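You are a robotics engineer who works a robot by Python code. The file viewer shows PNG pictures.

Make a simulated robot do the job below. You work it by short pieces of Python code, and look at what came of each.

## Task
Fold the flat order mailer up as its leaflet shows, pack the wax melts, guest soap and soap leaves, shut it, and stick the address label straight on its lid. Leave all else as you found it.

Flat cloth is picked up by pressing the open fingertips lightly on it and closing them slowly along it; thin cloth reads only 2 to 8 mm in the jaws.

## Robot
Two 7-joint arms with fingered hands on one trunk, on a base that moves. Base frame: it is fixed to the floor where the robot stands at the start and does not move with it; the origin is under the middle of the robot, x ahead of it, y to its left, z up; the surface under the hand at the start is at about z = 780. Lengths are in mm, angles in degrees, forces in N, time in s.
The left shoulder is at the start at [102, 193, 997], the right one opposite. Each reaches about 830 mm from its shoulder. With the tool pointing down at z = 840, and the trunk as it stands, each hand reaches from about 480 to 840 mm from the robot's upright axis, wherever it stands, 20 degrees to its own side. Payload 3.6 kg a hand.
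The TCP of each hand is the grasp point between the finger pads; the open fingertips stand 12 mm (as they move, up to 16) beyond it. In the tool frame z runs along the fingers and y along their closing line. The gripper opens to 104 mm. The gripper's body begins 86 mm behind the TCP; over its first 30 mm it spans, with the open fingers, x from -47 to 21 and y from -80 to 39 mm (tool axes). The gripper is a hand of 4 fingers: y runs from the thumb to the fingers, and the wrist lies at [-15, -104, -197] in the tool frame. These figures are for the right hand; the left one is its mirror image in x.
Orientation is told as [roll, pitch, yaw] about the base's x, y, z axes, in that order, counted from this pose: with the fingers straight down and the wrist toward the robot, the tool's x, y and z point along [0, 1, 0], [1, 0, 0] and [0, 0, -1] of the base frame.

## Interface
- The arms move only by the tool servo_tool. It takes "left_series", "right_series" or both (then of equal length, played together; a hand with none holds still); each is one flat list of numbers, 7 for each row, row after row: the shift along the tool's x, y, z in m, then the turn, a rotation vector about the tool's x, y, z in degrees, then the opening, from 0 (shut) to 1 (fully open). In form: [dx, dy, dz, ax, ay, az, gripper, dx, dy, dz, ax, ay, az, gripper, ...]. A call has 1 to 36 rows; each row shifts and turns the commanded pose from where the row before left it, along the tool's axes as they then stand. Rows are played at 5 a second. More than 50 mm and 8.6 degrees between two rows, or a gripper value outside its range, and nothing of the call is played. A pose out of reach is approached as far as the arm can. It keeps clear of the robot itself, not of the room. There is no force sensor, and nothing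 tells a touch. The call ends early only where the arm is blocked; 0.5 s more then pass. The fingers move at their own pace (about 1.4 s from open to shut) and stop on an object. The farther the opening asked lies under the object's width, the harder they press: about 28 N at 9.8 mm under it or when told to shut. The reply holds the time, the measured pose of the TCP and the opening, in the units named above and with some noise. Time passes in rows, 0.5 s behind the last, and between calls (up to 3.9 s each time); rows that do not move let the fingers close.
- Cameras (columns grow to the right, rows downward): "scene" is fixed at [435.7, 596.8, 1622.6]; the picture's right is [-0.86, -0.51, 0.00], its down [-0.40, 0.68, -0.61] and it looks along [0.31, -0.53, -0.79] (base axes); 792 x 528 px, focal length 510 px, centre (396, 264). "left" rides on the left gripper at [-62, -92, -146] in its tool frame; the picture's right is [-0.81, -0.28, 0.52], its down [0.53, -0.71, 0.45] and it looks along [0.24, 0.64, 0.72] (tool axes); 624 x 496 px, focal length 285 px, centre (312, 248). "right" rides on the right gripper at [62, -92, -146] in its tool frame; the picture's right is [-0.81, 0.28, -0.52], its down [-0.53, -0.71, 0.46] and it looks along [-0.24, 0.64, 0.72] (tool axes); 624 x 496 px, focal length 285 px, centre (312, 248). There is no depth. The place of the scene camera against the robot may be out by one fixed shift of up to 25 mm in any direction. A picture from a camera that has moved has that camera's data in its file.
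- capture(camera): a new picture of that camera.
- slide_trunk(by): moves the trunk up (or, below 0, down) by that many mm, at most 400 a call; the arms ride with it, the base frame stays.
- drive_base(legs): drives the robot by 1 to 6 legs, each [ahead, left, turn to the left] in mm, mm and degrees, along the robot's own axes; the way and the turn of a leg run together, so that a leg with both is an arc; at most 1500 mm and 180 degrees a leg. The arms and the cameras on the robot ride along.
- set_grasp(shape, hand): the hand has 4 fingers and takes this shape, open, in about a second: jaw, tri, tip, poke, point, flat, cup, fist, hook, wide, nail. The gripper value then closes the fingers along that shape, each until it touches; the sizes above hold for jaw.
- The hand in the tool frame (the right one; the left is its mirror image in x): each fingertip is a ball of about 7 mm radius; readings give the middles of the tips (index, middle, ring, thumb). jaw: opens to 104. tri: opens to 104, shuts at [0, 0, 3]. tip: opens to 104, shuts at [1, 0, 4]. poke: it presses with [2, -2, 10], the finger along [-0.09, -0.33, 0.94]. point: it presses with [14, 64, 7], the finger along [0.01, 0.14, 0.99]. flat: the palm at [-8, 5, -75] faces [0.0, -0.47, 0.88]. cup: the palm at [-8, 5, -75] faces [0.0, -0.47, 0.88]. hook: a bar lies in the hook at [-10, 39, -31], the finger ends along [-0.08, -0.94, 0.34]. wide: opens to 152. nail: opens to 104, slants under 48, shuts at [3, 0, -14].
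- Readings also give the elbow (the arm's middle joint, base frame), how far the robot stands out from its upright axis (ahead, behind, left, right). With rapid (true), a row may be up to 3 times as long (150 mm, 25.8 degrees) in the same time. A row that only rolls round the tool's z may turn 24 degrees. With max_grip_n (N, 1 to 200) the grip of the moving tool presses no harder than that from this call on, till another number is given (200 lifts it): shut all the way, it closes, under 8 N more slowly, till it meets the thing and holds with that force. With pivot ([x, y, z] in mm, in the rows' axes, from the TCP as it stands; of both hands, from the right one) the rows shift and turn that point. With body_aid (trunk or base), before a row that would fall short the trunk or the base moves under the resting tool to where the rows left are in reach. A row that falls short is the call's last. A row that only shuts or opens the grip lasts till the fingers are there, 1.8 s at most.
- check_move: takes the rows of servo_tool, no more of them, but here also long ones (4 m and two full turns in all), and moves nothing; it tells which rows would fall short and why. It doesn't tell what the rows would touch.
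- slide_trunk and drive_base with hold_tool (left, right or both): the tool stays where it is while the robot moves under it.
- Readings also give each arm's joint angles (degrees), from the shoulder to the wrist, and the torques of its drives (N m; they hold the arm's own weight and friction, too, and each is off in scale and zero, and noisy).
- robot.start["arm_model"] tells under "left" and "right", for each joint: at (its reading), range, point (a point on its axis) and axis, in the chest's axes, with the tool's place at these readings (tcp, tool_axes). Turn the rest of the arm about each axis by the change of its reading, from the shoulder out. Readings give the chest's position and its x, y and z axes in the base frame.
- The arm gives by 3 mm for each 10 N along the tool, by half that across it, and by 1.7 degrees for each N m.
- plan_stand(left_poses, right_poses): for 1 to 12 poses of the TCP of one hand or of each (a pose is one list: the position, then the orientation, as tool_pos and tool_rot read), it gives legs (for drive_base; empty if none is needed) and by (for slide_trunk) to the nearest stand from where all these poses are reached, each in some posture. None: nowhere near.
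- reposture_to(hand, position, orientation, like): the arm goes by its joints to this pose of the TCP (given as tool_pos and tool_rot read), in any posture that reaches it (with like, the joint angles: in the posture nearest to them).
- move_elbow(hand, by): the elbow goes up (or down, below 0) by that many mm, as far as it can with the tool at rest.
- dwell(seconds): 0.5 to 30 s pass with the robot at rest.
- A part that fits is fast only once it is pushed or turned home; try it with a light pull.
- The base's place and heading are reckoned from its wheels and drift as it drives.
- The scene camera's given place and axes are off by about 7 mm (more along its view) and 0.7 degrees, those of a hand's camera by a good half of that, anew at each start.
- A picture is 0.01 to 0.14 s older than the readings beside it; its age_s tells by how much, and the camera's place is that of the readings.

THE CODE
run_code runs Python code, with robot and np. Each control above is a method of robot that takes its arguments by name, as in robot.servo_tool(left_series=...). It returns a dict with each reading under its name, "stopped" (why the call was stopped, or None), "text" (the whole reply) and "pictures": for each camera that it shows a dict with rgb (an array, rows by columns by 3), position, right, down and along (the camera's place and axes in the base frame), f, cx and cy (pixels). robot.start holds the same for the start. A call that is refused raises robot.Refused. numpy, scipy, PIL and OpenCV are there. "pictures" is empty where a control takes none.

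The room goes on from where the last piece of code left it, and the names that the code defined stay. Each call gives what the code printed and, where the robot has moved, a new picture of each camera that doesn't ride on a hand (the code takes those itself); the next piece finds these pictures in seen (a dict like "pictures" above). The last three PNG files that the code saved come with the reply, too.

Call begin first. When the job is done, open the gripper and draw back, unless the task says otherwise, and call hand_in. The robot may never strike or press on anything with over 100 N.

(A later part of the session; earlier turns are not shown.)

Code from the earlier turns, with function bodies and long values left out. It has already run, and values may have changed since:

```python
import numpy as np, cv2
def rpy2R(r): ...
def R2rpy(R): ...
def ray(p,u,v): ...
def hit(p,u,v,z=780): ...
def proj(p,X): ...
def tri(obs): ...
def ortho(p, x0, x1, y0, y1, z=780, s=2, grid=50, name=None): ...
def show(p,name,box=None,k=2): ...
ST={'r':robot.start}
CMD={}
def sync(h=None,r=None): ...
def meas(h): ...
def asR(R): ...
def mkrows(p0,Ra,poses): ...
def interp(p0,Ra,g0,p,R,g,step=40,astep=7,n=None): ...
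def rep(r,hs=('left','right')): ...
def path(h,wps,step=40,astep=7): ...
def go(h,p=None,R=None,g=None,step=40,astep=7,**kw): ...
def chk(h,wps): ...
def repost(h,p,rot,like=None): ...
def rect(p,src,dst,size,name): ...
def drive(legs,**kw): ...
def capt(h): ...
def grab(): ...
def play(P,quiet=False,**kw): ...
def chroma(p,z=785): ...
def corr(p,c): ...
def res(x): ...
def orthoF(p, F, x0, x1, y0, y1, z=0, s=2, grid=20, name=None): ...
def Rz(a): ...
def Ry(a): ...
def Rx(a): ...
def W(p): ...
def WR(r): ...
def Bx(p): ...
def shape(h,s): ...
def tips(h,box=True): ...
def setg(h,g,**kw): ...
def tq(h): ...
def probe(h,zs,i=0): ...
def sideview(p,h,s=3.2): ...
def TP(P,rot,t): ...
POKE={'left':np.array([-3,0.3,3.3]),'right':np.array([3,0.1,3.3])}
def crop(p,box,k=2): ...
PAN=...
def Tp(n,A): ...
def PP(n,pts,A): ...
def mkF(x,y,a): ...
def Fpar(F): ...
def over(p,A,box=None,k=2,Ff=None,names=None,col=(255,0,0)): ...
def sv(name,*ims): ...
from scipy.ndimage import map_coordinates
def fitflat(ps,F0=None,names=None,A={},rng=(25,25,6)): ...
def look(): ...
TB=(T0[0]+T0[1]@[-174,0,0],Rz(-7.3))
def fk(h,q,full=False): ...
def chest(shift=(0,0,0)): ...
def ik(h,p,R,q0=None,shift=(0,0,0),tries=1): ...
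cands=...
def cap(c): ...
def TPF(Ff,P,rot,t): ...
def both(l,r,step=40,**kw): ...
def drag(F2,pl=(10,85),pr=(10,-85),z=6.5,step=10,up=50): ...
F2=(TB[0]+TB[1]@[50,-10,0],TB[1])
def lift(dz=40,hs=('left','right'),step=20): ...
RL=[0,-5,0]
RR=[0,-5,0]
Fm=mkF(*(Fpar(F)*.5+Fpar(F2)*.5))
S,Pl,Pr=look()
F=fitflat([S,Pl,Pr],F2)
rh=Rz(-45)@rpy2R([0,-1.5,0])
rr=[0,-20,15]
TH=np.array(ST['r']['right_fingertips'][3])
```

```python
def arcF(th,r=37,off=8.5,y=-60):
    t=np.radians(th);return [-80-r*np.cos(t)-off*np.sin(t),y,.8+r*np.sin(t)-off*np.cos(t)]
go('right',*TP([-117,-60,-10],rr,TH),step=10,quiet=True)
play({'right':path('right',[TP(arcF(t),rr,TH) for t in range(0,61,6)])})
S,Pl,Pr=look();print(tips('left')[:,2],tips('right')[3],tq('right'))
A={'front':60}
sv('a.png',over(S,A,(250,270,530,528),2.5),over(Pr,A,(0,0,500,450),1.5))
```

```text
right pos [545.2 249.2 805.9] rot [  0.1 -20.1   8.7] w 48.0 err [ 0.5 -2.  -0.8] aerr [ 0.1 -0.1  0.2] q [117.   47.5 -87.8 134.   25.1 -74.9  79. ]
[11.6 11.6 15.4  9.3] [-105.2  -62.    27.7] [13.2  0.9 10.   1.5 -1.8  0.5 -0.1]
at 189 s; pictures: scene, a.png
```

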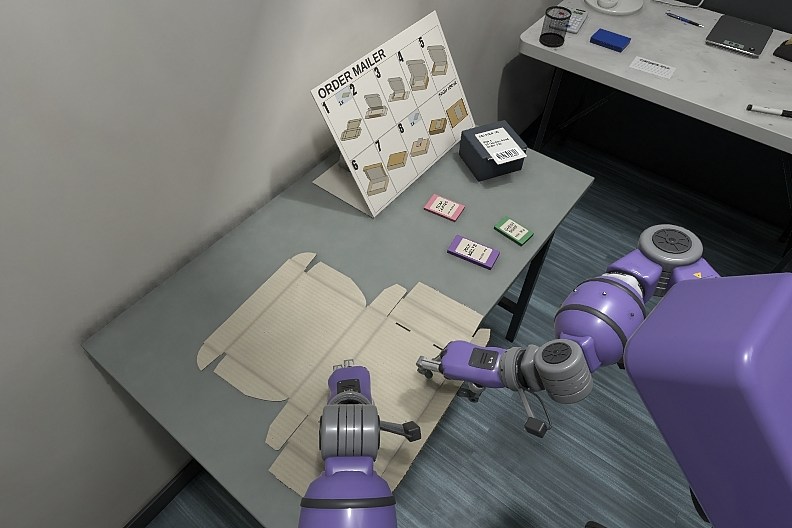

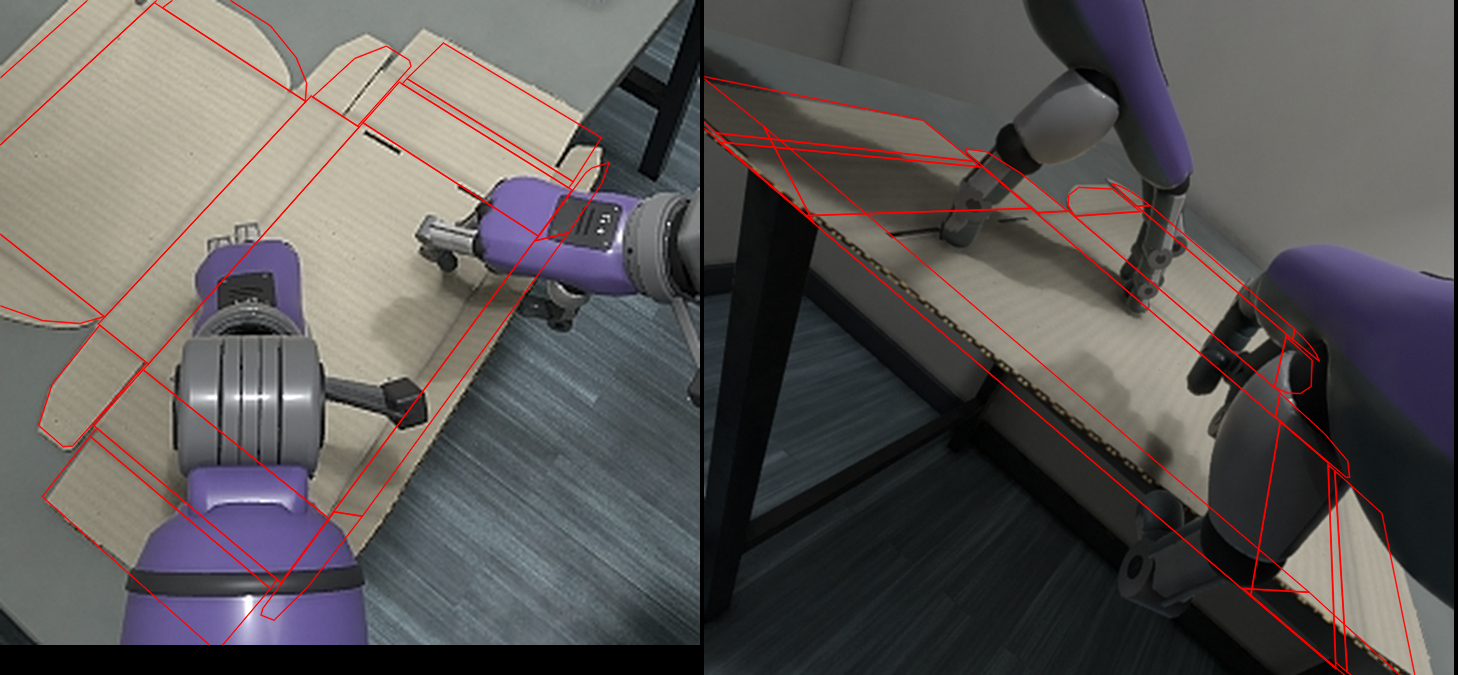

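```python
go('right',*TP([-150,-60,15],rr,TH),step=8,quiet=True)
go('right',*TP([-140,-130,70],[10,-15,25],TH),quiet=True)
S,Pl,Pr=look();flat=[n for n in PAN if n not in('front','ftL','ftR')];F=fitflat([S,Pl,Pr],names=flat);print(Fpar(F),tips('left'))
sv('a.png',over(S,{'front':20},(250,270,530,528),2.5),over(Pr,{'front':20},(0,0,500,450),1.5))
```

```text
[630.4 292.2  -3.7] [[ 45.2  13.3   9.2]
 [ 59.4  24.2   8.4]
 [ 69.4  35.1  13. ]
 [-27.6 102.6   9.4]]
at 194 s; pictures: scene, a.png
```

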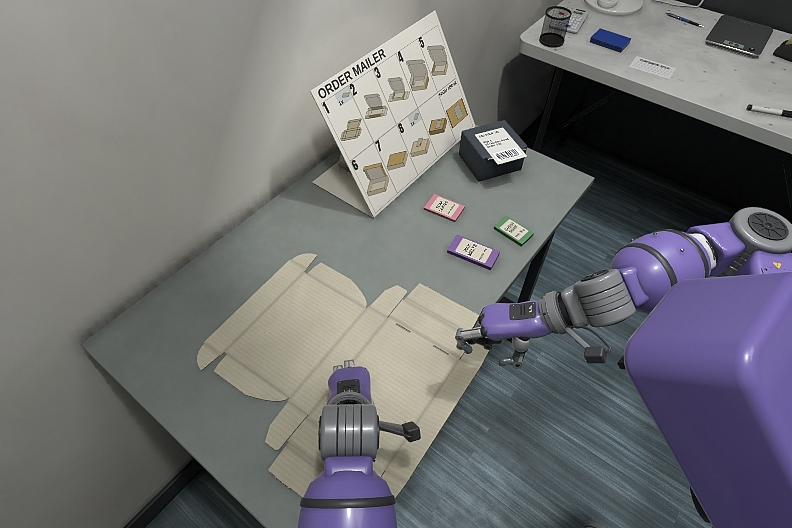

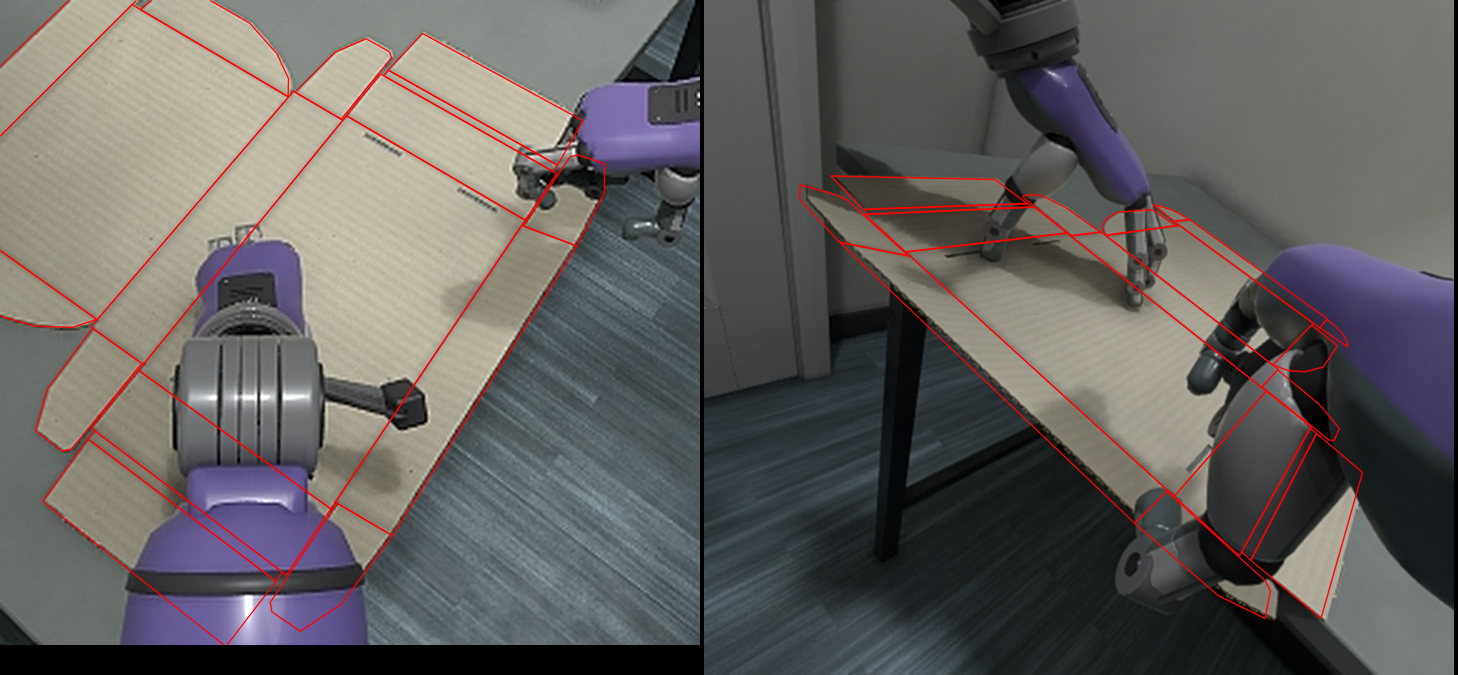

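```python
lift(50,['left'])
shape('left','poke');shape('right','point')
PT={'right':np.array(ST['r']['right_fingertips'][0])};PT['left']=PT['right']*[-1,1,1];print(ST['r']['right_fingertips'])
def ikp(h,P,rot,t,**k):
    q,e,m=ik(h,*TP(P,rot,t),**k);return 'e%.0f m%.0f %s'%(e,m,np.round(q).astype(int))
for rr in ([0,-50,30],[0,-50,45],[0,-45,60],[20,-45,30]):
    print(rr,ikp('right',[-140,0,0],rr,PT['right']),ikp('right',[-72,0,35],rr,PT['right']))
print(ikp('left',[0,0,8],[0,-22,-70],POKE['left']))
```

```text
[[13.6, 68.8, -2.1], [-9.5, -7.0, -55.2], [-25.0, -10.3, -58.2], [18.1, 32.8, -27.4]]
[0, -50, 30] e0 m8 [ 52  58 -65 136 -56 -39  94] e0 m13 [ 68  55 -66 131 -38 -36  88]
[0, -50, 45] e0 m16 [ 45  59 -47 128 -68 -10 111] e0 m22 [ 61  56 -50 122 -18  -6  71]
[0, -45, 60] e0 m24 [ 77  67 -73 120  16  10  40] e0 m33 [ 92  61 -78 111  -4  13  69]
[20, -45, 30] e0 m14 [ 39  56 -38 130  -5  -6  61] e0 m21 [ 62  57 -51 123   8  -8  60]
e0 m53 [ 94  30 -49  89  84 -55 -29]
at 200 s; pictures: scene
```

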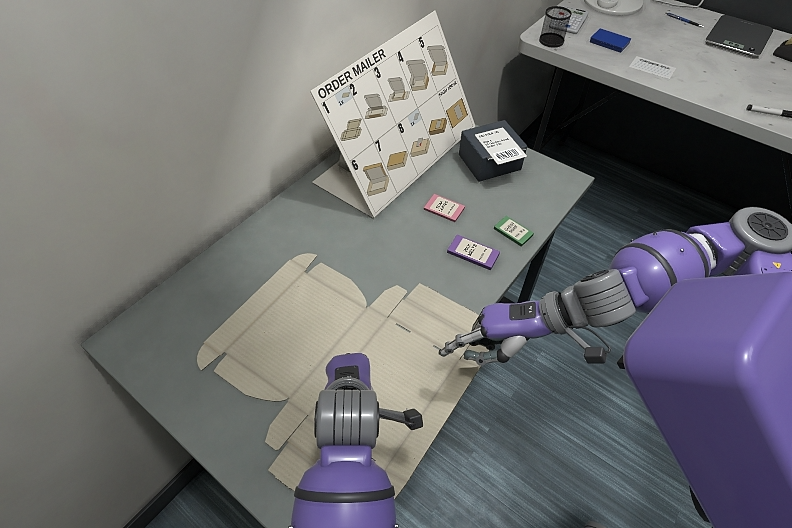

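```python
def press(h,P,rot,z=4.0,t=None,up=None):
    t=np.array(ST['r'][h+'_fingertips'][0]) if t is None else t
    go(h,*TP([P[0],P[1],14],rot,t),step=12,quiet=True)
    go(h,*TP([P[0],P[1],z],rot,t),step=3,quiet=True)
    print(h,'tip',tips(h)[0],'err',F[1].T@(meas(h)[0]-CMD[h][0]),ST['r'][h+'_fingertips'][0])
rl=[0,-20,-70];rr=[0,-48,25]
both([TP([-10,0,50],rl,POKE['left'])],[TP([-150,-80,70],rr,PT['right'])],quiet=True)
press('left',[-10,0],rl,z=2)
go('right',*TP([-148,0,40],rr,PT['right']),quiet=True);go('right',*TP([-148,0,2],rr,PT['right']),step=12)
go('right',*TP(arcF(10,r=39,y=0),rr,PT['right']),step=10,quiet=True)
play({'right':path('right',[TP(arcF(t,r=38,off=8,y=0),rr,PT['right']) for t in range(20,81,5)])})
S,Pl,Pr=look();print(tips('left')[0],tips('right')[0],tq('right'))
A={'front':80}
sv('a.png',over(S,A,(250,270,530,528),2.5),over(Pr,A,(0,0,500,450),1.5))
```

```text
TXT ['right hand out of reach, approached as far as the arm can: row 2 (row 2: joint 4 at its end (1 is at the shoulder); short by 9.0 mm and 4.0 degrees)']
left pos [635.3 330.  837.3] rot [ -0.6  -8.9 -60.2] w 0.0 err [12.4 35.   4.3] aerr [10.   4.9 13.3] q [106.5  33.2 -55.8  94.3  74.5 -66.4  -1.9]
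right pos [484.4 191.9 831.2] rot [  7.7 -24.6  18.9] w 0.0 err [45.4 -1.4 33.7] aerr [-2.2 24.1  2.2] q [114.8  76.8 -85.2 143.8  32.6 -42.1  66.8]
Traceback (most recent call last):
  File "code36", line 8, in <module>
    both([TP([-10,0,50],rl,POKE['left'])],[TP([-150,-80,70],rr,PT['right'])],quiet=True)
    ~~~~^^^^^^^^^^^^^^^^^^^^^^^^^^^^^^^^^^^^^^^^^^^^^^^^^^^^^^^^^^^^^^^^^^^^^^^^^^^^^^^^
  File "code27", line 7, in both
    return play({'left':a,'right':b},**kw)
  File "code12", line 19, in play
    raise RuntimeError('move ended early: %s'%(r['stopped'],))
RuntimeError: move ended early: None
at 201 s; pictures: scene
```

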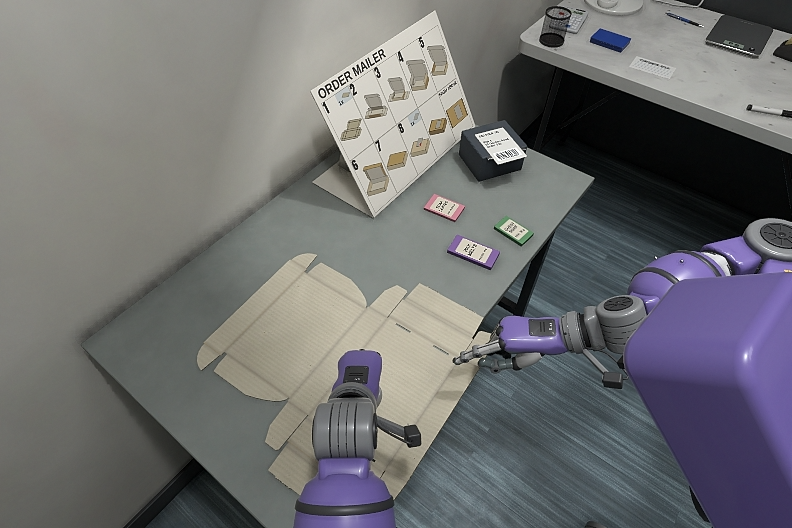

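```python
def trunk(by,**kw):
    r=robot.slide_trunk(by=by,**kw);ST['r']=r;sync();print(r['chest position'],r['chest axes'][0],r['trunk travel left (down, up)'],r['stopped']);return r
trunk(90)
for P in ([-150,-60,70],[-148,0,40],[-148,0,2],[-72,0,35]): print(ikp('right',P,rr,PT['right']))
for k,(p,r_) in cands.items(): print(k,'%d/%d'%ik('right',W(p),WR(r_))[1:],end='; ')
```

```text
[88.3, 358.5, 1097.9] [0.8302, -0.0881, -0.5505] [-317.0, 219.0] None
e0 m10 [ 20  55 -33 134 -53 -26  88]
e0 m15 [ 18  35 -33 129 -44 -21  63]
e0 m23 [ 16  31 -31 121 -58 -14  74]
e0 m27 [ 38  38 -43 117 -42 -23  72]
front 0/15; down 0/34; downfront 0/29; back 0/40; side45 0/54; side90 0/34; side90p 2/9; lid 53/9; lidtop 0/32; horiz 0/19; yaw-45 0/20; yaw-90 0/15;
at 202 s; pictures: scene
```

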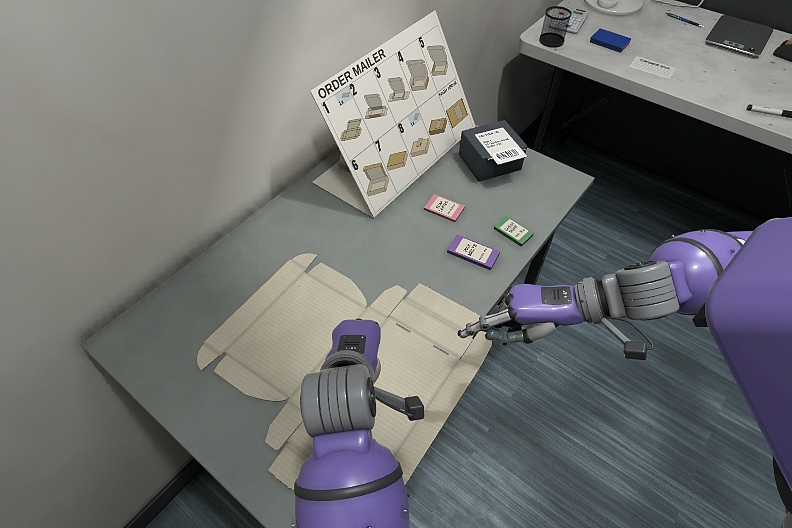

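```python
both([TP([-10,0,50],rl,POKE['left'])],[TP([-140,-90,70],[0,-30,25],PT['right'])],quiet=True)
press('left',[-10,0],rl,z=2)
go('right',*TP([-150,-60,40],rr,PT['right']),quiet=True);go('right',*TP([-148,0,2],rr,PT['right']),step=20)
go('right',*TP(arcF(10,r=39,y=0),rr,PT['right']),step=10,quiet=True)
play({'right':path('right',[TP(arcF(t,r=38,off=8,y=0),rr,PT['right']) for t in range(20,81,5)])})
S,Pl,Pr=look();print(tips('left')[0],tips('right')[0],tq('right'))
A={'front':80}
sv('a.png',over(S,A,(250,270,530,528),2.5),over(Pr,A,(0,0,500,450),1.5))
```

```text
left tip [-10.    1.5   8.1] err [-0.   1.5  6.1] [-2.2, 0.1, 3.2]
right pos [446.  275.1 730. ] rot [ -0.1 -47.9  21.3] w 0.0 err [-0.2  2.1  0.5] aerr [-0.1  0.1 -0.1] q [ 20.4  36.3 -38.4 121.5 -64.  -20.3  83.6]
right pos [498.2 269.8 765.5] rot [ -0.3 -47.9  21.7] w 96.1 err [-1.4  0.3  1.2] aerr [-0.2  0.   0.2] q [ 35.4  40.5 -44.8 121.7 -45.3 -26.3  75. ]
[-8.5 -0.4  7.4] [-99.1  -1.2  30.5] [ 8.2  5.5  6.5 10.6 -0.9 -0.1  0.1]
at 212 s; pictures: scene, a.png
```

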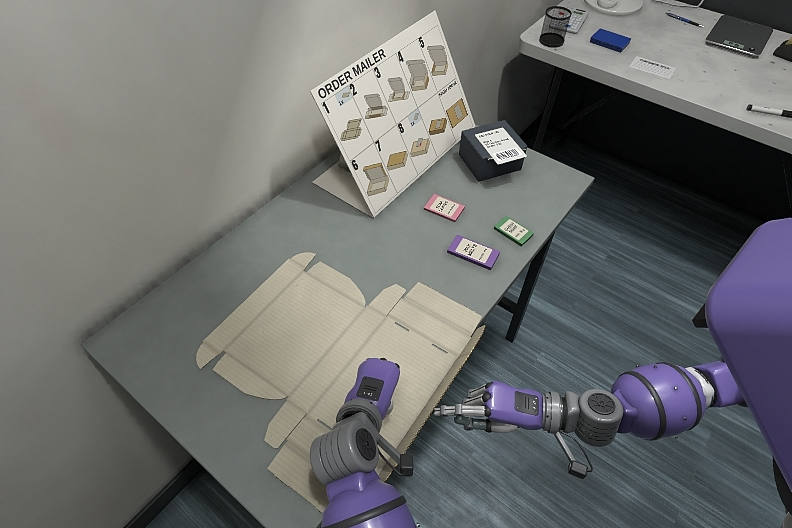

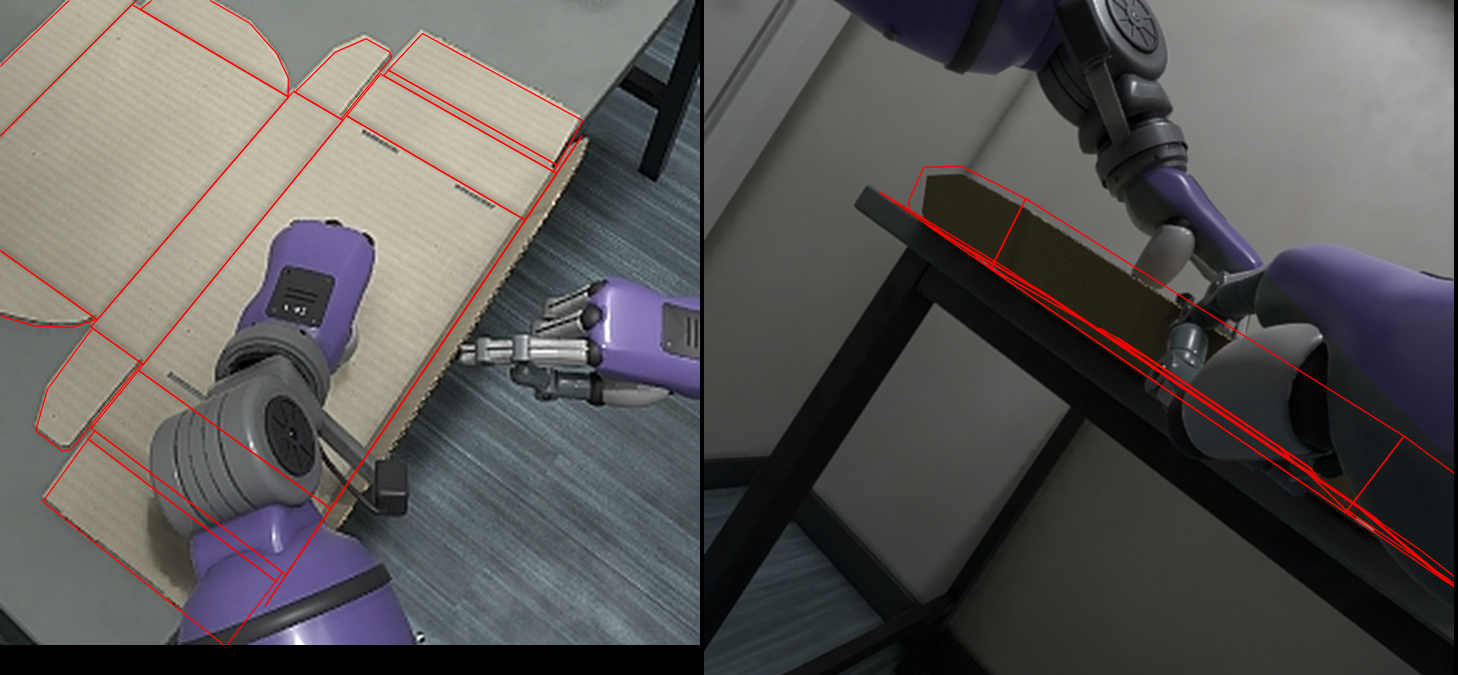

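```python
play({'right':path('right',[TP(arcF(t,r=37,off=3,y=0),rr,PT['right']) for t in range(80,121,5)])})
S,Pl,Pr=look();print(tips('left')[0],tips('right')[0],tq('right'))
flat=[n for n in PAN if n not in('front','ftL','ftR')];F=fitflat([S],names=flat,rng=(6,6,2));print(Fpar(F),tips('right')[0])
A={'front':115}
i1=over(S,A,(330,290,530,528),3)
go('right',*TP([-115,0,40],rr,PT['right']),step=8,quiet=True);robot.dwell(seconds=1)
S,Pl,Pr=look();A={'front':90}
sv('a.png',i1,over(S,A,(330,290,530,528),3))
```

```text
right pos [526.8 269.1 766.2] rot [ -0.2 -48.1  21.8] w 0.0 err [-3.2  1.6  4.4] aerr [-0.1 -0.1  0.4] q [ 40.5  38.8 -45.5 116.6 -43.  -24.2  75.1]
[-9.6  1.4  7.4] [-69.3   1.4  36. ] [ 7.8  4.7  6.9  7.8 -0.6 -0.2  0. ]
[633.  291.6  -4.2] [-72.    1.3  36. ]
at 217 s; pictures: scene, a.png
```

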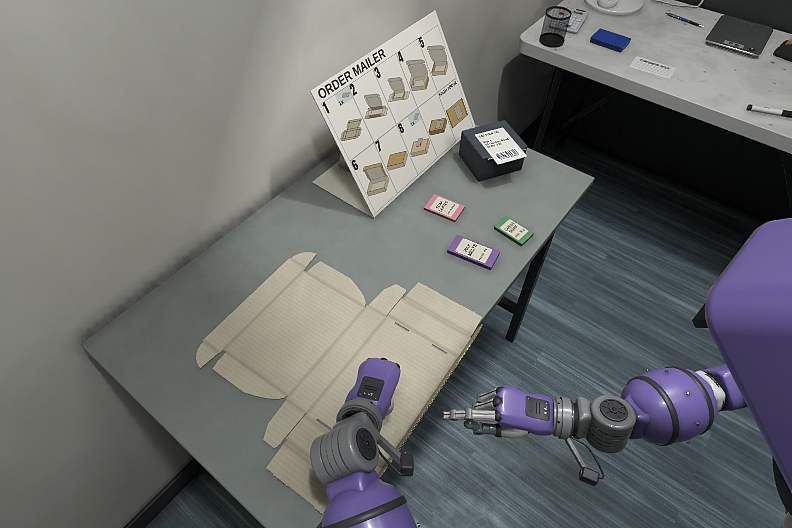

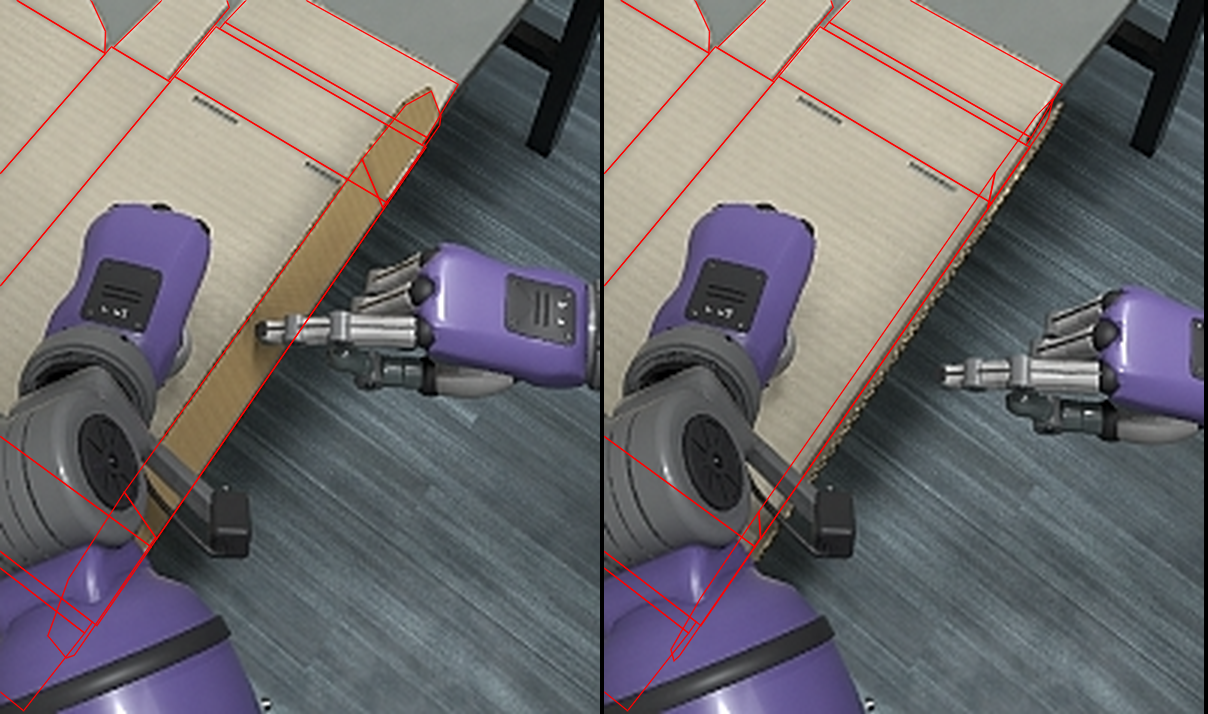

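```python
def angpx(p,n,A,e0,e1,uv,rng=(-20,200)):
    # angle of panel n at which its line e0-e1 passes through pixel uv
    ts=np.arange(*rng,.5);d=[]
    for t in ts:
        a,b=proj(p,PP(n,[e0,e1],{**A,n:t})@F[1].T+F[0]);w=(b-a)/np.linalg.norm(b-a);q=np.array(uv)-a;d.append(w[0]*q[1]-w[1]*q[0])
    d=np.array(d);return ts[np.where(d[1:]*d[:-1]<=0)[0]]
def angauto(p,n,A,e0,e1,rng):
    # strongest image edge along the projected line, per angle
    im=cv2.GaussianBlur(p['rgb'].astype(np.float32).mean(-1),(0,0),.7);ts=np.arange(*rng,1.);o=[]
    pts=np.linspace(e0,e1,60)
    for t in ts:
        uv=proj(p,PP(n,pts,{**A,n:t})@F[1].T+F[0])-.5;o.append(np.median(map_coordinates(im,uv.T[::-1],order=1)))
    return dict(zip(ts.astype(int).tolist()[::2],np.round(o).astype(int).tolist()[::2]))
print(angpx(S,'front',{},(-126,-100),(-126,100),(462,363.3)))
go('right',*TP(arcF(80,r=37,off=3,y=0),rr,PT['right']),step=10,quiet=True)
play({'right':path('right',[TP(arcF(t,r=36,off=2,y=0),rr,PT['right']) for t in range(85,141,5)])})
S,Pl,Pr=look();print(tips('left')[0],tips('right')[0],tq('right'))
i1=over(S,{'front':135},(330,290,530,528),3)
go('right',*TP([-80,0,42],rr,PT['right']),step=8,quiet=True)
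go('right',*TP([-115,0,42],rr,PT['right']),step=8,quiet=True);robot.dwell(seconds=1)
S,Pl,Pr=look();A={'front':90}
sv('a.png',i1,over(S,A,(330,290,530,528),3))
```

```text
[67.5]
right pos [541.  266.9 757.5] rot [ -0.4 -48.8  21.3] w 0.0 err [-1.7 -0.1  4.6] aerr [ 0.  -0.8  0.2] q [ 41.2  36.7 -44.8 112.9 -45.2 -22.3  76.8]
[-11.1  -0.3   7.8] [-58.6   0.2  26.8] [ 6.6  5.   5.4  5.6 -0.4 -0.3 -0.1]
at 225 s; pictures: scene, a.png
```

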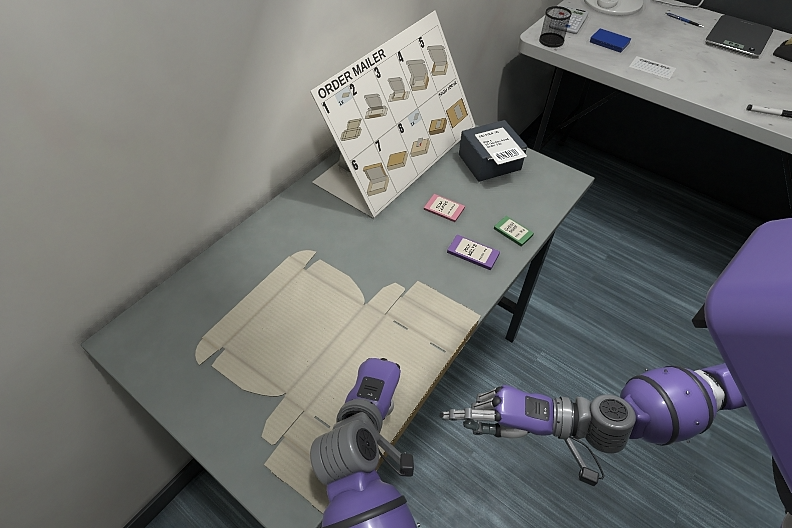

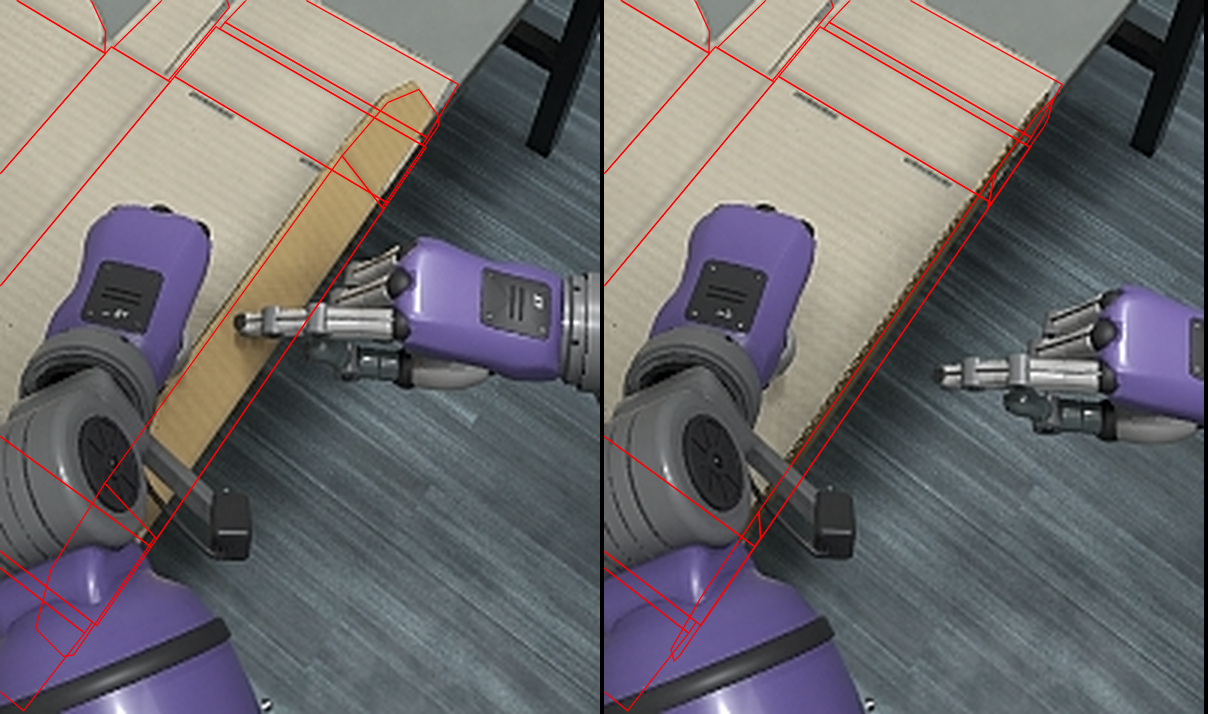

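```python
lift(70,['left'])
go('right',*TP([-130,-60,80],[0,-30,25],PT['right']),quiet=True)
both([TP([-40,170,130],[0,-10,-50],POKE['left'])],[TP([-40,-140,130],[0,-10,40],PT['right'])],quiet=True)
def chain(pts,r):
    out=[]
    for a,b in zip(pts[:-1],pts[1:]):
        a=np.array(a,float);b=np.array(b,float);n=max(2,int(np.linalg.norm(b-a)/max(4,r*.6))+1)
        out+=[[*q,r] for q in np.linspace(a,b,n)]
    return out
def fing(mcp,tip):
    mcp=np.array(mcp,float);tip=np.array(tip,float);d=tip-mcp;L=np.linalg.norm(d)
    bow=np.sqrt(max(0,86**2-L**2))/2*.9;n=np.array([0,d[2],-d[1]])/L
    return [mcp,mcp+d*.53+n*bow,mcp+d*.85+n*bow*.55,tip]
def handsph(sh,T):
    # right hand, T= 4 tips (right-hand tool frame); returns tip spheres (4) and the other spheres
    S=[]
    for x in (4,-12,-30): S+=chain([(x,24,-85),(x,-42,-120)],14)
    S+=chain([(-15,-58,-135),(-15,-71,-153)],33)+chain([(-15,-90,-180),(-15,-104,-197)],48)+[[62,-95,-150,24]]+chain([(20,-75,-160),(62,-100,-160)],10)
    S+=chain(fing((6,32,-78),T[0]),7.5)
    if sh in('jaw','wide'): S+=chain(fing((-11,32,-80),T[1]),7.5)+chain(fing((-29,32,-84),T[2]),7.5)
    else: S+=chain([(-11,32,-80),(-10,31,-32),(-9,2,-32),T[1]],8)+chain([(-29,32,-84),(-27,31,-38),(-26,2,-40),T[2]],8)
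    t=np.array(T[3])
    if sh=='poke': S+=chain([(3,-25,-88),(3,-38,-62)],15)+chain([(4,-45,-50),(6,-22,-25),t],9)
    elif sh=='point': S+=chain([(8,-22,-88),(12,-10,-62)],15)+chain([(14,-12,-45),(16,8,-24),t],9)
    elif sh=='nail' and t[2]<-8: S+=chain([(3,-25,-88),(3,-38,-62)],15)+chain([(2,-46,-52),t+[0,-24,-7],t],8.5)
    else:
        u=(-t[1])/60;S+=chain([(3,-25,-88),(3,-26-12*u,-62)],15)+chain([(2,-26-19*u,-48-3*u),(0,-11-45*u,-16),t],8.5)
    return np.array(S)
def hsph(h,sh=None,T=None):
    sh=sh or ST['r'][h+'_shape'];T=np.array(ST['r'][h+'_fingertips'] if T is None else T,float)
    m=np.array([1 if h=='right' else -1,1,1.]);S=handsph(sh,T*m);S[:,:3]*=m;return S
def place(S,pose):
    p,R=pose[:2];Q=S.copy();Q[:,:3]=(S[:,:3]@R.T+p-F[0])@F[1];return Q   # in box frame
def pdist(Q,n,A):
    R,t=Tp(n,A);L=(Q[:,:3]-t)@R;P=np.array(PAN[n][3],float);q=L[:,:2]
    a=P;b=np.roll(P,-1,0);ab=b-a;aq=q[:,None]-a[None];u=np.clip((aq*ab).sum(-1)/(ab*ab).sum(-1),0,1)
    d=np.linalg.norm(aq-u[...,None]*ab,axis=-1).min(1);cr=ab[None,:,0]*aq[...,1]-ab[None,:,1]*aq[...,0]
    ins=(cr>=0).all(1)|(cr<=0).all(1);d[ins]=0
    return np.hypot(d,L[:,2])-Q[:,3]-.8
def tdist(Q):
    X=(Q[:,:3]@F[1].T+F[0]-TB[0])@TB[1]
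    return np.linalg.norm(np.c_[np.maximum(-X[:,0],0),np.maximum(X[:,1]-274,0),np.maximum(X[:,2],0)],axis=1)-Q[:,3]
def clear(h,pose,A,S=None,skip=None,sr=14,thr=6,other=None):
    S=hsph(h) if S is None else S
    if skip is not None: S=S[np.linalg.norm(S[:,:3]-skip,axis=1)>sr]
    Q=place(S,pose);o={n:pdist(Q,n,A).min() for n in PAN};o['table']=tdist(Q).min()
    if other is not None: o['other']=(np.linalg.norm(Q[:,None,:3]-other[None,:,:3],axis=-1)-Q[:,None,3]-other[None,:,3]).min()-10
    return {k:int(round(v)) for k,v in o.items() if v<thr}
def overh(im,p,h,box,k):
    for q in hsph(h):
        pp,R=meas(h);X=pp+R@q[:3];z=(X-p['position'])@p['along']
        if z>40:
            u=(proj(p,X)-box[:2])*k;cv2.circle(im,(int(u[0]),int(u[1])),int(q[3]/z*p['f']*k),(0,255,0),1)
    return im
robot.dwell(seconds=.5)
S,Pl,Pr=look();F=fitflat([S,Pl,Pr],names=flat,rng=(6,6,2));print(Fpar(F));A={'front':90}
bx=(0,0,624,496)
sv('a.png',overh(over(Pl,A,bx,1.4),Pl,'right',bx,1.4),overh(over(Pr,A,bx,1.4),Pr,'left',bx,1.4))
```

```text
[637.8 290.4  -4.5]
at 230 s; pictures: scene, a.png
```

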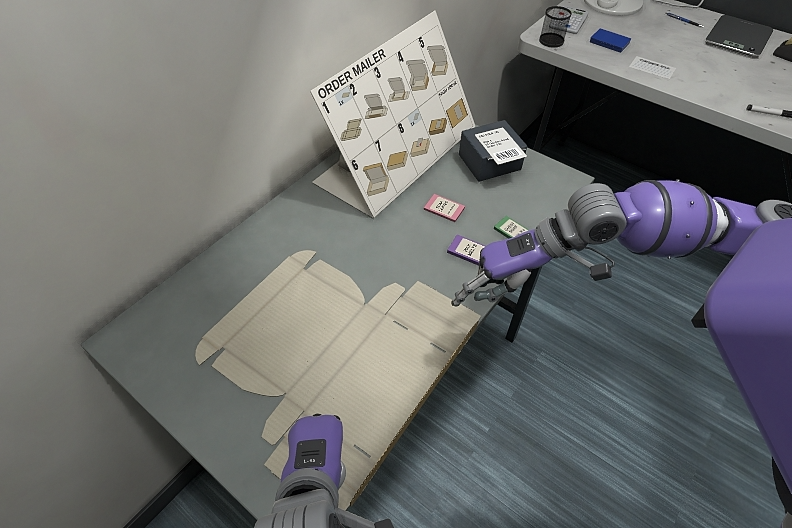

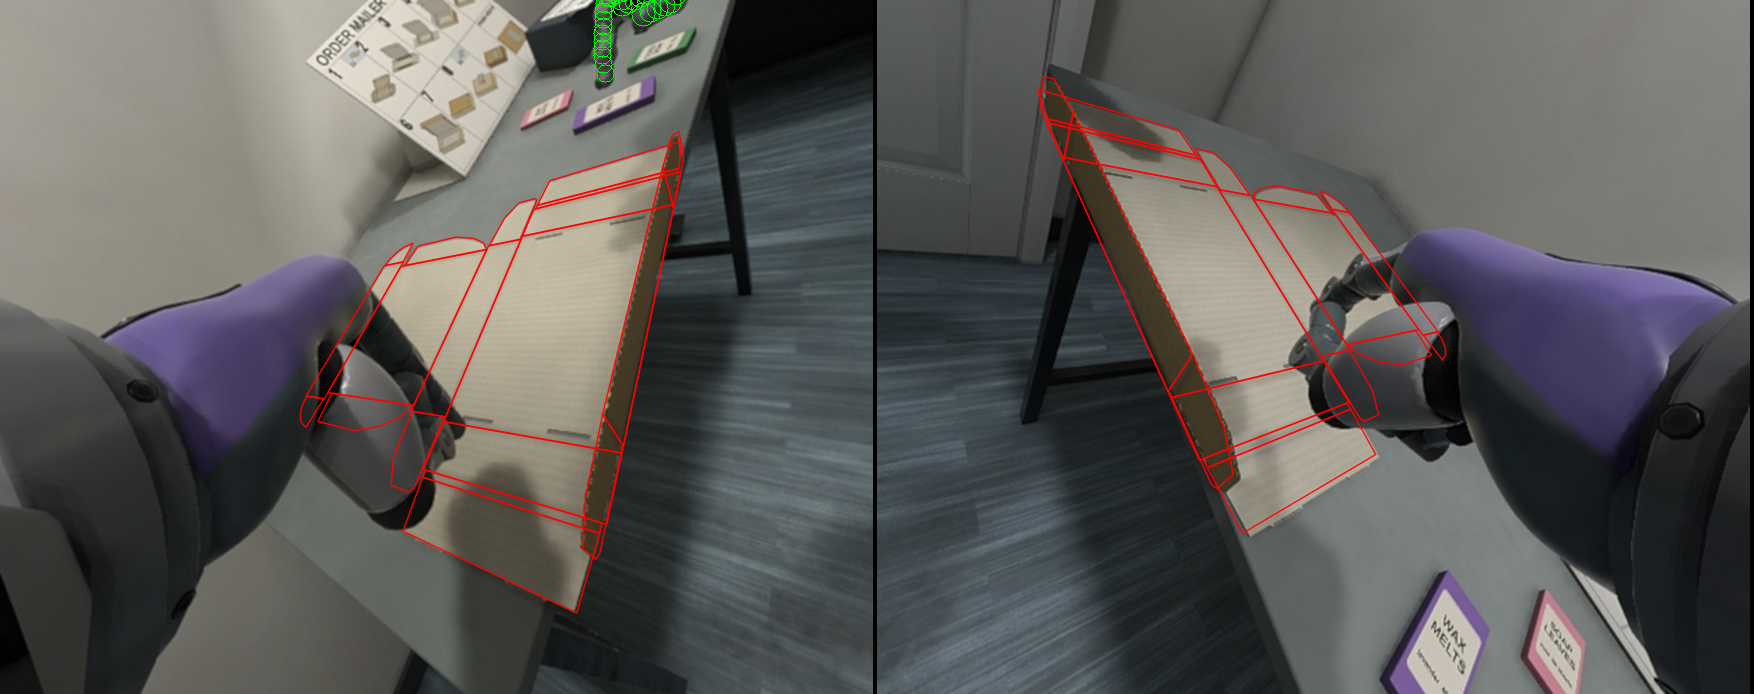

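```python
import itertools
def arcB(th,r=38,off=8,y=-100):
    t=np.radians(th);return [80+r*np.cos(t)+off*np.sin(t),y,.8+r*np.sin(t)-off*np.cos(t)]
Sp=hsph('right')
def mind(h,pose,A,S,tip,sr=16):
    S2=S[np.linalg.norm(S[:,:3]-tip,axis=1)>sr];Q=place(S2,pose)
    return min(min(pdist(Q,n,A).min() for n in PAN),tdist(Q).min())
for th,r_ in ((20,70),(35,55),(50,40),(75,38),(100,38),(135,38)):
    A={'front':90,'back':th};out=[]
    for ro,pi,ya in itertools.product(range(-45,61,15),range(-60,16,15),range(45,136,15)):
        pose=TP(arcB(th,r_),[ro,pi,ya],PT['right']);d=mind('right',pose,A,Sp,PT['right'])
        if d>-4: out.append((round(d),ro,pi,ya))
    out.sort(key=lambda o:(o[3],-o[0]))
    print(th,len(out),[(o,int(ik('right',*TP(arcB(th,r_),o[1:],PT['right']),shift=F[1]@[70,0,-60])[1])) for o in out[:14]])
```

```text
20 70 [((1, -30, 0, 45), 0), ((1, -30, 15, 45), 0), ((1, -15, 0, 45), 0), ((1, -15, 15, 45), 0), ((0, -45, 15, 45), 0), ((0, 0, 0, 45), 0), ((0, 0, 15, 45), 0), ((-1, -45, 0, 45), 0), ((-1, -30, -15, 45), 0), ((-1, -15, -15, 45), 0), ((-1, 0, -15, 45), 0), ((-1, 15, 15, 45), 0), ((-2, 15, 0, 45), 0), ((-3, 15, -15, 45), 0)]
35 66 [((1, -45, 0, 45), 0), ((1, -45, 15, 45), 0), ((1, -30, -15, 45), 0), ((1, -30, 0, 45), 0), ((1, -30, 15, 45), 0), ((1, -15, 0, 45), 0), ((0, -15, -15, 45), 0), ((0, -15, 15, 45), 0), ((-1, 0, -15, 45), 0), ((-1, 0, 0, 45), 0), ((-1, 0, 15, 45), 0), ((-3, 0, -30, 45), 0), ((-3, 15, 0, 45), 0), ((-3, 15, 15, 45), 0)]
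50 82 [((1, -45, -15, 45), 0), ((1, -45, 0, 45), 0), ((1, -30, -15, 45), 0), ((1, -30, 0, 45), 0), ((0, -45, 15, 45), 0), ((0, -30, -30, 45), 0), ((0, -30, 15, 45), 0), ((0, -15, -15, 45), 0), ((0, -15, 0, 45), 0), ((-1, -15, -30, 45), 0), ((-2, -15, 15, 45), 0), ((-2, 0, -15, 45), 0), ((-3, 0, -30, 45), 0), ((-3, 0, 0, 45), 0)]
75 101 [((1, 45, 15, 45), 0), ((0, -45, -15, 45), 0), ((0, -30, -30, 45), 0), ((-1, -45, 0, 45), 0), ((-1, -30, -15, 45), 0), ((-2, -15, -30, 45), 0), ((-3, -45, 15, 45), 0), ((-3, -30, 0, 45), 0), ((-3, -15, -15, 45), 0), ((-4, -15, -45, 45), 0), ((0, -45, -30, 60), 0), ((0, -45, -15, 60), 0), ((0, 30, 0, 60), 3), ((-1, -45, 0, 60), 0)]
100 125 [((-1, -45, -30, 45), 0), ((-1, 30, 0, 45), 0), ((-3, -45, -15, 45), 0), ((-3, -30, -30, 45), 0), ((-4, -15, -45, 45), 0), ((-4, 15, 0, 45), 0), ((4, 60, 15, 60), 42), ((0, 45, 0, 60), 18), ((-1, 45, 15, 60), 23), ((-2, -45, -30, 60), 0), ((-3, 60, 0, 60), 42), ((-4, -45, -15, 60), 0), ((-4, -30, -45, 60), 0), ((-4, 15, -15, 60), 0)]
135 148 [((3, 45, 15, 45), 0), ((1, 30, 15, 45), 0), ((0, 0, -30, 45), 0), ((-1, 15, 15, 45), 0), ((-3, 0, 15, 45), 0), ((-3, 45, 0, 45), 0), ((-4, 0, -15, 45), 0), ((-4, 60, 15, 45), 0), ((14, 45, 15, 60), 8), ((13, 30, 15, 60), 0), ((9, 15, 15, 60), 0), ((9, 60, 15, 60), 27), ((7, 30, 0, 60), 0), ((4, 0, 15, 60), 0)]
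at 230 s; pictures: none, as the robot has not moved
```

```python
def mind(pose,A,S,names=None):
    Q=place(S,pose)
    return min(min(pdist(Q,n,A).min() for n in (names or PAN)),tdist(Q).min())
for th,r_ in ((20,60),(35,55),(50,40),(75,38),(100,38),(135,38)):
    A={'front':90,'back':th};out=[]
    for ro,pi,ya in itertools.product(range(-45,76,15),range(-60,16,15),range(45,136,15)):
        pose=TP(arcB(th,r_,9,-103),[ro,pi,ya],PT['right']);d=mind(pose,A,Sp)
        if d>-2.5: out.append((round(d),ro,pi,ya))
    out.sort(key=lambda o:(o[3],-o[0]))
    print(th,len(out),[(o,int(ik('right',*TP(arcB(th,r_),o[1:],PT['right']),shift=F[1]@[70,0,-60])[1])) for o in out[:16]])
```

```text
20 0 []
35 14 [((-2, 60, 0, 60), 75), ((-1, 60, 0, 75), 115), ((-1, 45, -15, 90), 131), ((0, 60, 0, 105), 180), ((-1, 45, -15, 105), 162), ((-2, 75, 15, 105), 195), ((0, 60, 0, 120), 197), ((-1, 45, -15, 120), 185), ((-2, 75, 15, 120), 210), ((0, 60, 0, 135), 203), ((-1, 45, -15, 135), 198), ((-1, 60, 15, 135), 181), ((-2, 15, -30, 135), 171), ((-2, 75, 15, 135), 210)]
50 36 [((-2, 45, 0, 60), 40), ((-1, 45, 0, 75), 77), ((-2, 60, 0, 75), 103), ((0, 30, -15, 90), 87), ((0, 45, 0, 90), 110), ((0, 60, 0, 90), 139), ((-1, 45, -15, 90), 119), ((-2, 75, 15, 90), 155), ((2, 30, -15, 105), 118), ((1, 45, 0, 105), 136), ((0, 15, -30, 105), 102), ((0, 60, 0, 105), 167), ((0, 60, 15, 105), 154), ((-1, 45, -15, 105), 150), ((-1, 75, 15, 105), 182), ((4, 15, -30, 120), 134)]
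75 73 [((-2, 30, 0, 75), 37), ((-2, 45, 0, 75), 67), ((1, 30, -30, 90), 87), ((0, 15, -30, 90), 55), ((0, 15, -15, 90), 44), ((0, 15, 0, 90), 35), ((0, 30, -15, 90), 76), ((0, 30, 0, 90), 68), ((0, 45, -15, 90), 108), ((-1, 45, 0, 90), 99), ((-1, 45, 15, 90), 93), ((-1, 60, 0, 90), 128), ((-2, 30, 15, 90), 63), ((-2, 60, 15, 90), 121), ((-2, 75, 15, 90), 144), ((3, 0, -30, 105), 60)]
100 107 [((-2, 0, -15, 75), 0), ((-2, 15, 0, 75), 0), ((-2, 15, 15, 75), 0), ((-2, 30, 15, 75), 28), ((0, 0, 0, 90), 0), ((0, 0, 15, 90), 0), ((0, 15, 15, 90), 20), ((-1, 15, -30, 90), 44), ((-1, 15, -15, 90), 33), ((-1, 15, 0, 90), 24), ((-1, 30, -15, 90), 65), ((-1, 30, 0, 90), 57), ((-1, 30, 15, 90), 52), ((-1, 45, 0, 90), 88), ((-1, 45, 15, 90), 82), ((-1, 60, 0, 90), 116)]
135 124 [((-2, -15, 15, 60), 0), ((-2, 0, 15, 60), 0), ((-2, 15, 15, 60), 0), ((-2, 30, 15, 60), 0), ((-2, 45, 15, 60), 8), ((-2, 60, 15, 60), 27), ((0, -30, 15, 75), 0), ((-1, -15, 15, 75), 0), ((-1, 0, 15, 75), 0), ((-1, 15, 15, 75), 0), ((-1, 30, 15, 75), 12), ((-1, 45, 15, 75), 39), ((-1, 60, 15, 75), 62), ((-1, 75, 15, 75), 80), ((-2, -15, 0, 75), 0), ((-2, 0, 0, 75), 0)]
at 230 s; pictures: none, as the robot has not moved
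```

```python
JO=np.array([[5.5,58.3,3],[-11.2,58.5,4.3],[-28.7,59.5,-.3],[-.4,-59.3,2]])
SJ=hsph('right','jaw',JO)
def contact_pose(n,A,R,S,tipl,P2,side=-1,gap=0.5):
    # put tool point tipl at panel coords P2, on the outer (side=-1) face, backing off along the normal until nothing cuts the board
    Rn,t=Tp(n,A);nrm=Rn[:,2]*side
    for off in np.arange(8,30,1.):
        pose=TP(PP(n,P2,A)+nrm*off,R,tipl)
        Q=place(S,pose);d=min(pdist(Q,m,A).min() for m in PAN)
        if d>-gap: return pose,off,Q
    return None,None,None
for th in (20,35,50,70,90,110,135):
    A={'front':90,'back':th};out=[]
    for ro,ya,pi in itertools.product((45,60,75,90),(-20,0,20,40),range(-30,91,15)):
        R=Ry(pi)@Rz(ya)@rpy2R([ro,0,0])
        pose,off,Q=contact_pose('back',A,R,SJ,JO[1],(130,-98))
        if pose is None or off>13 or tdist(Q).min()<1: continue
        out.append((pi,ya,ro,int(off),pose))
    res_=[(o[:4],)+tuple(int(v) for v in ik('right',*o[4],shift=F[1]@[100,0,-50])[1:]) for o in out[::max(1,len(out)//14)]]
    print(th,len(out),res_)
```

```text
20 0 []
35 7 [((75, 20, 45, 8), 64, 8), ((90, 20, 45, 8), 91, 5), ((60, 20, 60, 10), 20, 9), ((75, 20, 60, 8), 43, 9), ((90, 20, 60, 11), 66, 9), ((60, 20, 75, 8), 1, 9), ((75, 20, 75, 10), 19, 9)]
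50 13 [((60, 20, 45, 8), 28, 9), ((75, 20, 45, 8), 58, 7), ((60, 40, 45, 11), 67, 6), ((75, 40, 45, 8), 86, 3), ((45, 20, 60, 10), 0, 21), ((60, 20, 60, 8), 13, 9), ((75, 20, 60, 11), 39, 9), ((45, 40, 60, 12), 42, 9), ((60, 40, 60, 8), 55, 7), ((30, 20, 75, 12), 0, 33), ((45, 20, 75, 8), 0, 27), ((60, 20, 75, 10), 0, 18), ((30, 40, 75, 13), 28, 9)]
70 21 [((45, 20, 45, 8), 0, 20), ((60, 20, 45, 9), 19, 7), ((30, 40, 45, 13), 8, 9), ((45, 40, 45, 9), 31, 6), ((60, 40, 45, 8), 54, 3), ((75, 40, 45, 10), 76, 1), ((90, 40, 45, 13), 94, 0), ((15, 20, 60, 13), 0, 40), ((30, 20, 60, 8), 0, 33), ((45, 20, 60, 9), 0, 24), ((60, 20, 60, 13), 7, 9), ((30, 40, 60, 10), 13, 8), ((45, 40, 60, 8), 29, 6), ((60, 40, 60, 10), 46, 5), ((15, 20, 75, 11), 0, 37), ((30, 20, 75, 8), 0, 34), ((45, 20, 75, 11), 0, 29), ((15, 40, 75, 12), 8, 9), ((30, 40, 75, 8), 14, 8), ((45, 40, 75, 9), 23, 7), ((60, 40, 75, 13), 32, 7)]
90 21 [((15, 20, 45, 9), 0, 44), ((30, 20, 45, 8), 0, 34), ((15, 40, 45, 12), 0, 26), ((30, 40, 45, 8), 0, 14), ((45, 40, 45, 8), 18, 3), ((60, 40, 45, 11), 44, 1), ((0, 20, 60, 11), 0, 49), ((15, 20, 60, 8), 0, 41), ((30, 20, 60, 10), 0, 34), ((0, 40, 60, 13), 0, 27), ((15, 40, 60, 9), 0, 20), ((30, 40, 60, 8), 0, 6), ((45, 40, 60, 11), 19, 5), ((0, 20, 75, 10), 0, 41), ((15, 20, 75, 8), 0, 39), ((30, 20, 75, 13), 0, 35), ((0, 40, 75, 10), 0, 19), ((15, 40, 75, 8), 0, 14), ((30, 40, 75, 10), 3, 6), ((90, 0, 90, 8), 0, 31), ((90, 20, 90, 8), 0, 24)]
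110 23 [((0, 20, 45, 8), 0, 43), ((15, 20, 45, 8), 0, 45), ((0, 40, 45, 11), 0, 36), ((15, 40, 45, 8), 0, 28), ((30, 40, 45, 8), 0, 18), ((45, 40, 45, 12), 8, 1), ((-15, 20, 60, 10), 0, 48), ((0, 20, 60, 8), 0, 51), ((15, 20, 60, 11), 0, 42), ((-15, 40, 60, 12), 0, 34), ((0, 40, 60, 8), 0, 29), ((15, 40, 60, 8), 0, 23), ((30, 40, 60, 12), 0, 13), ((-15, 20, 75, 8), 0, 47), ((0, 20, 75, 10), 0, 45), ((-30, 40, 75, 13), 0, 27), ((-15, 40, 75, 9), 0, 25), ((0, 40, 75, 8), 0, 22), ((15, 40, 75, 12), 0, 17), ((75, 0, 90, 8), 0, 41), ((75, 20, 90, 8), 0, 31), ((90, 20, 90, 8), 0, 26), ((-30, 40, 90, 11), 0, 14)]
135 13 [((90, -20, 45, 12), 22, 0), ((-15, 20, 45, 8), 0, 33), ((-15, 40, 45, 8), 0, 46), ((0, 40, 45, 8), 0, 38), ((15, 40, 45, 11), 0, 30), ((-15, 20, 60, 10), 0, 44), ((-15, 40, 60, 8), 0, 36), ((0, 40, 60, 11), 0, 31), ((-15, 20, 75, 13), 0, 45), ((-15, 40, 75, 10), 0, 27), ((45, 0, 90, 8), 0, 38), ((45, 20, 90, 8), 0, 37), ((60, 20, 90, 8), 0, 35)]
at 230 s; pictures: none, as the robot has not moved
```

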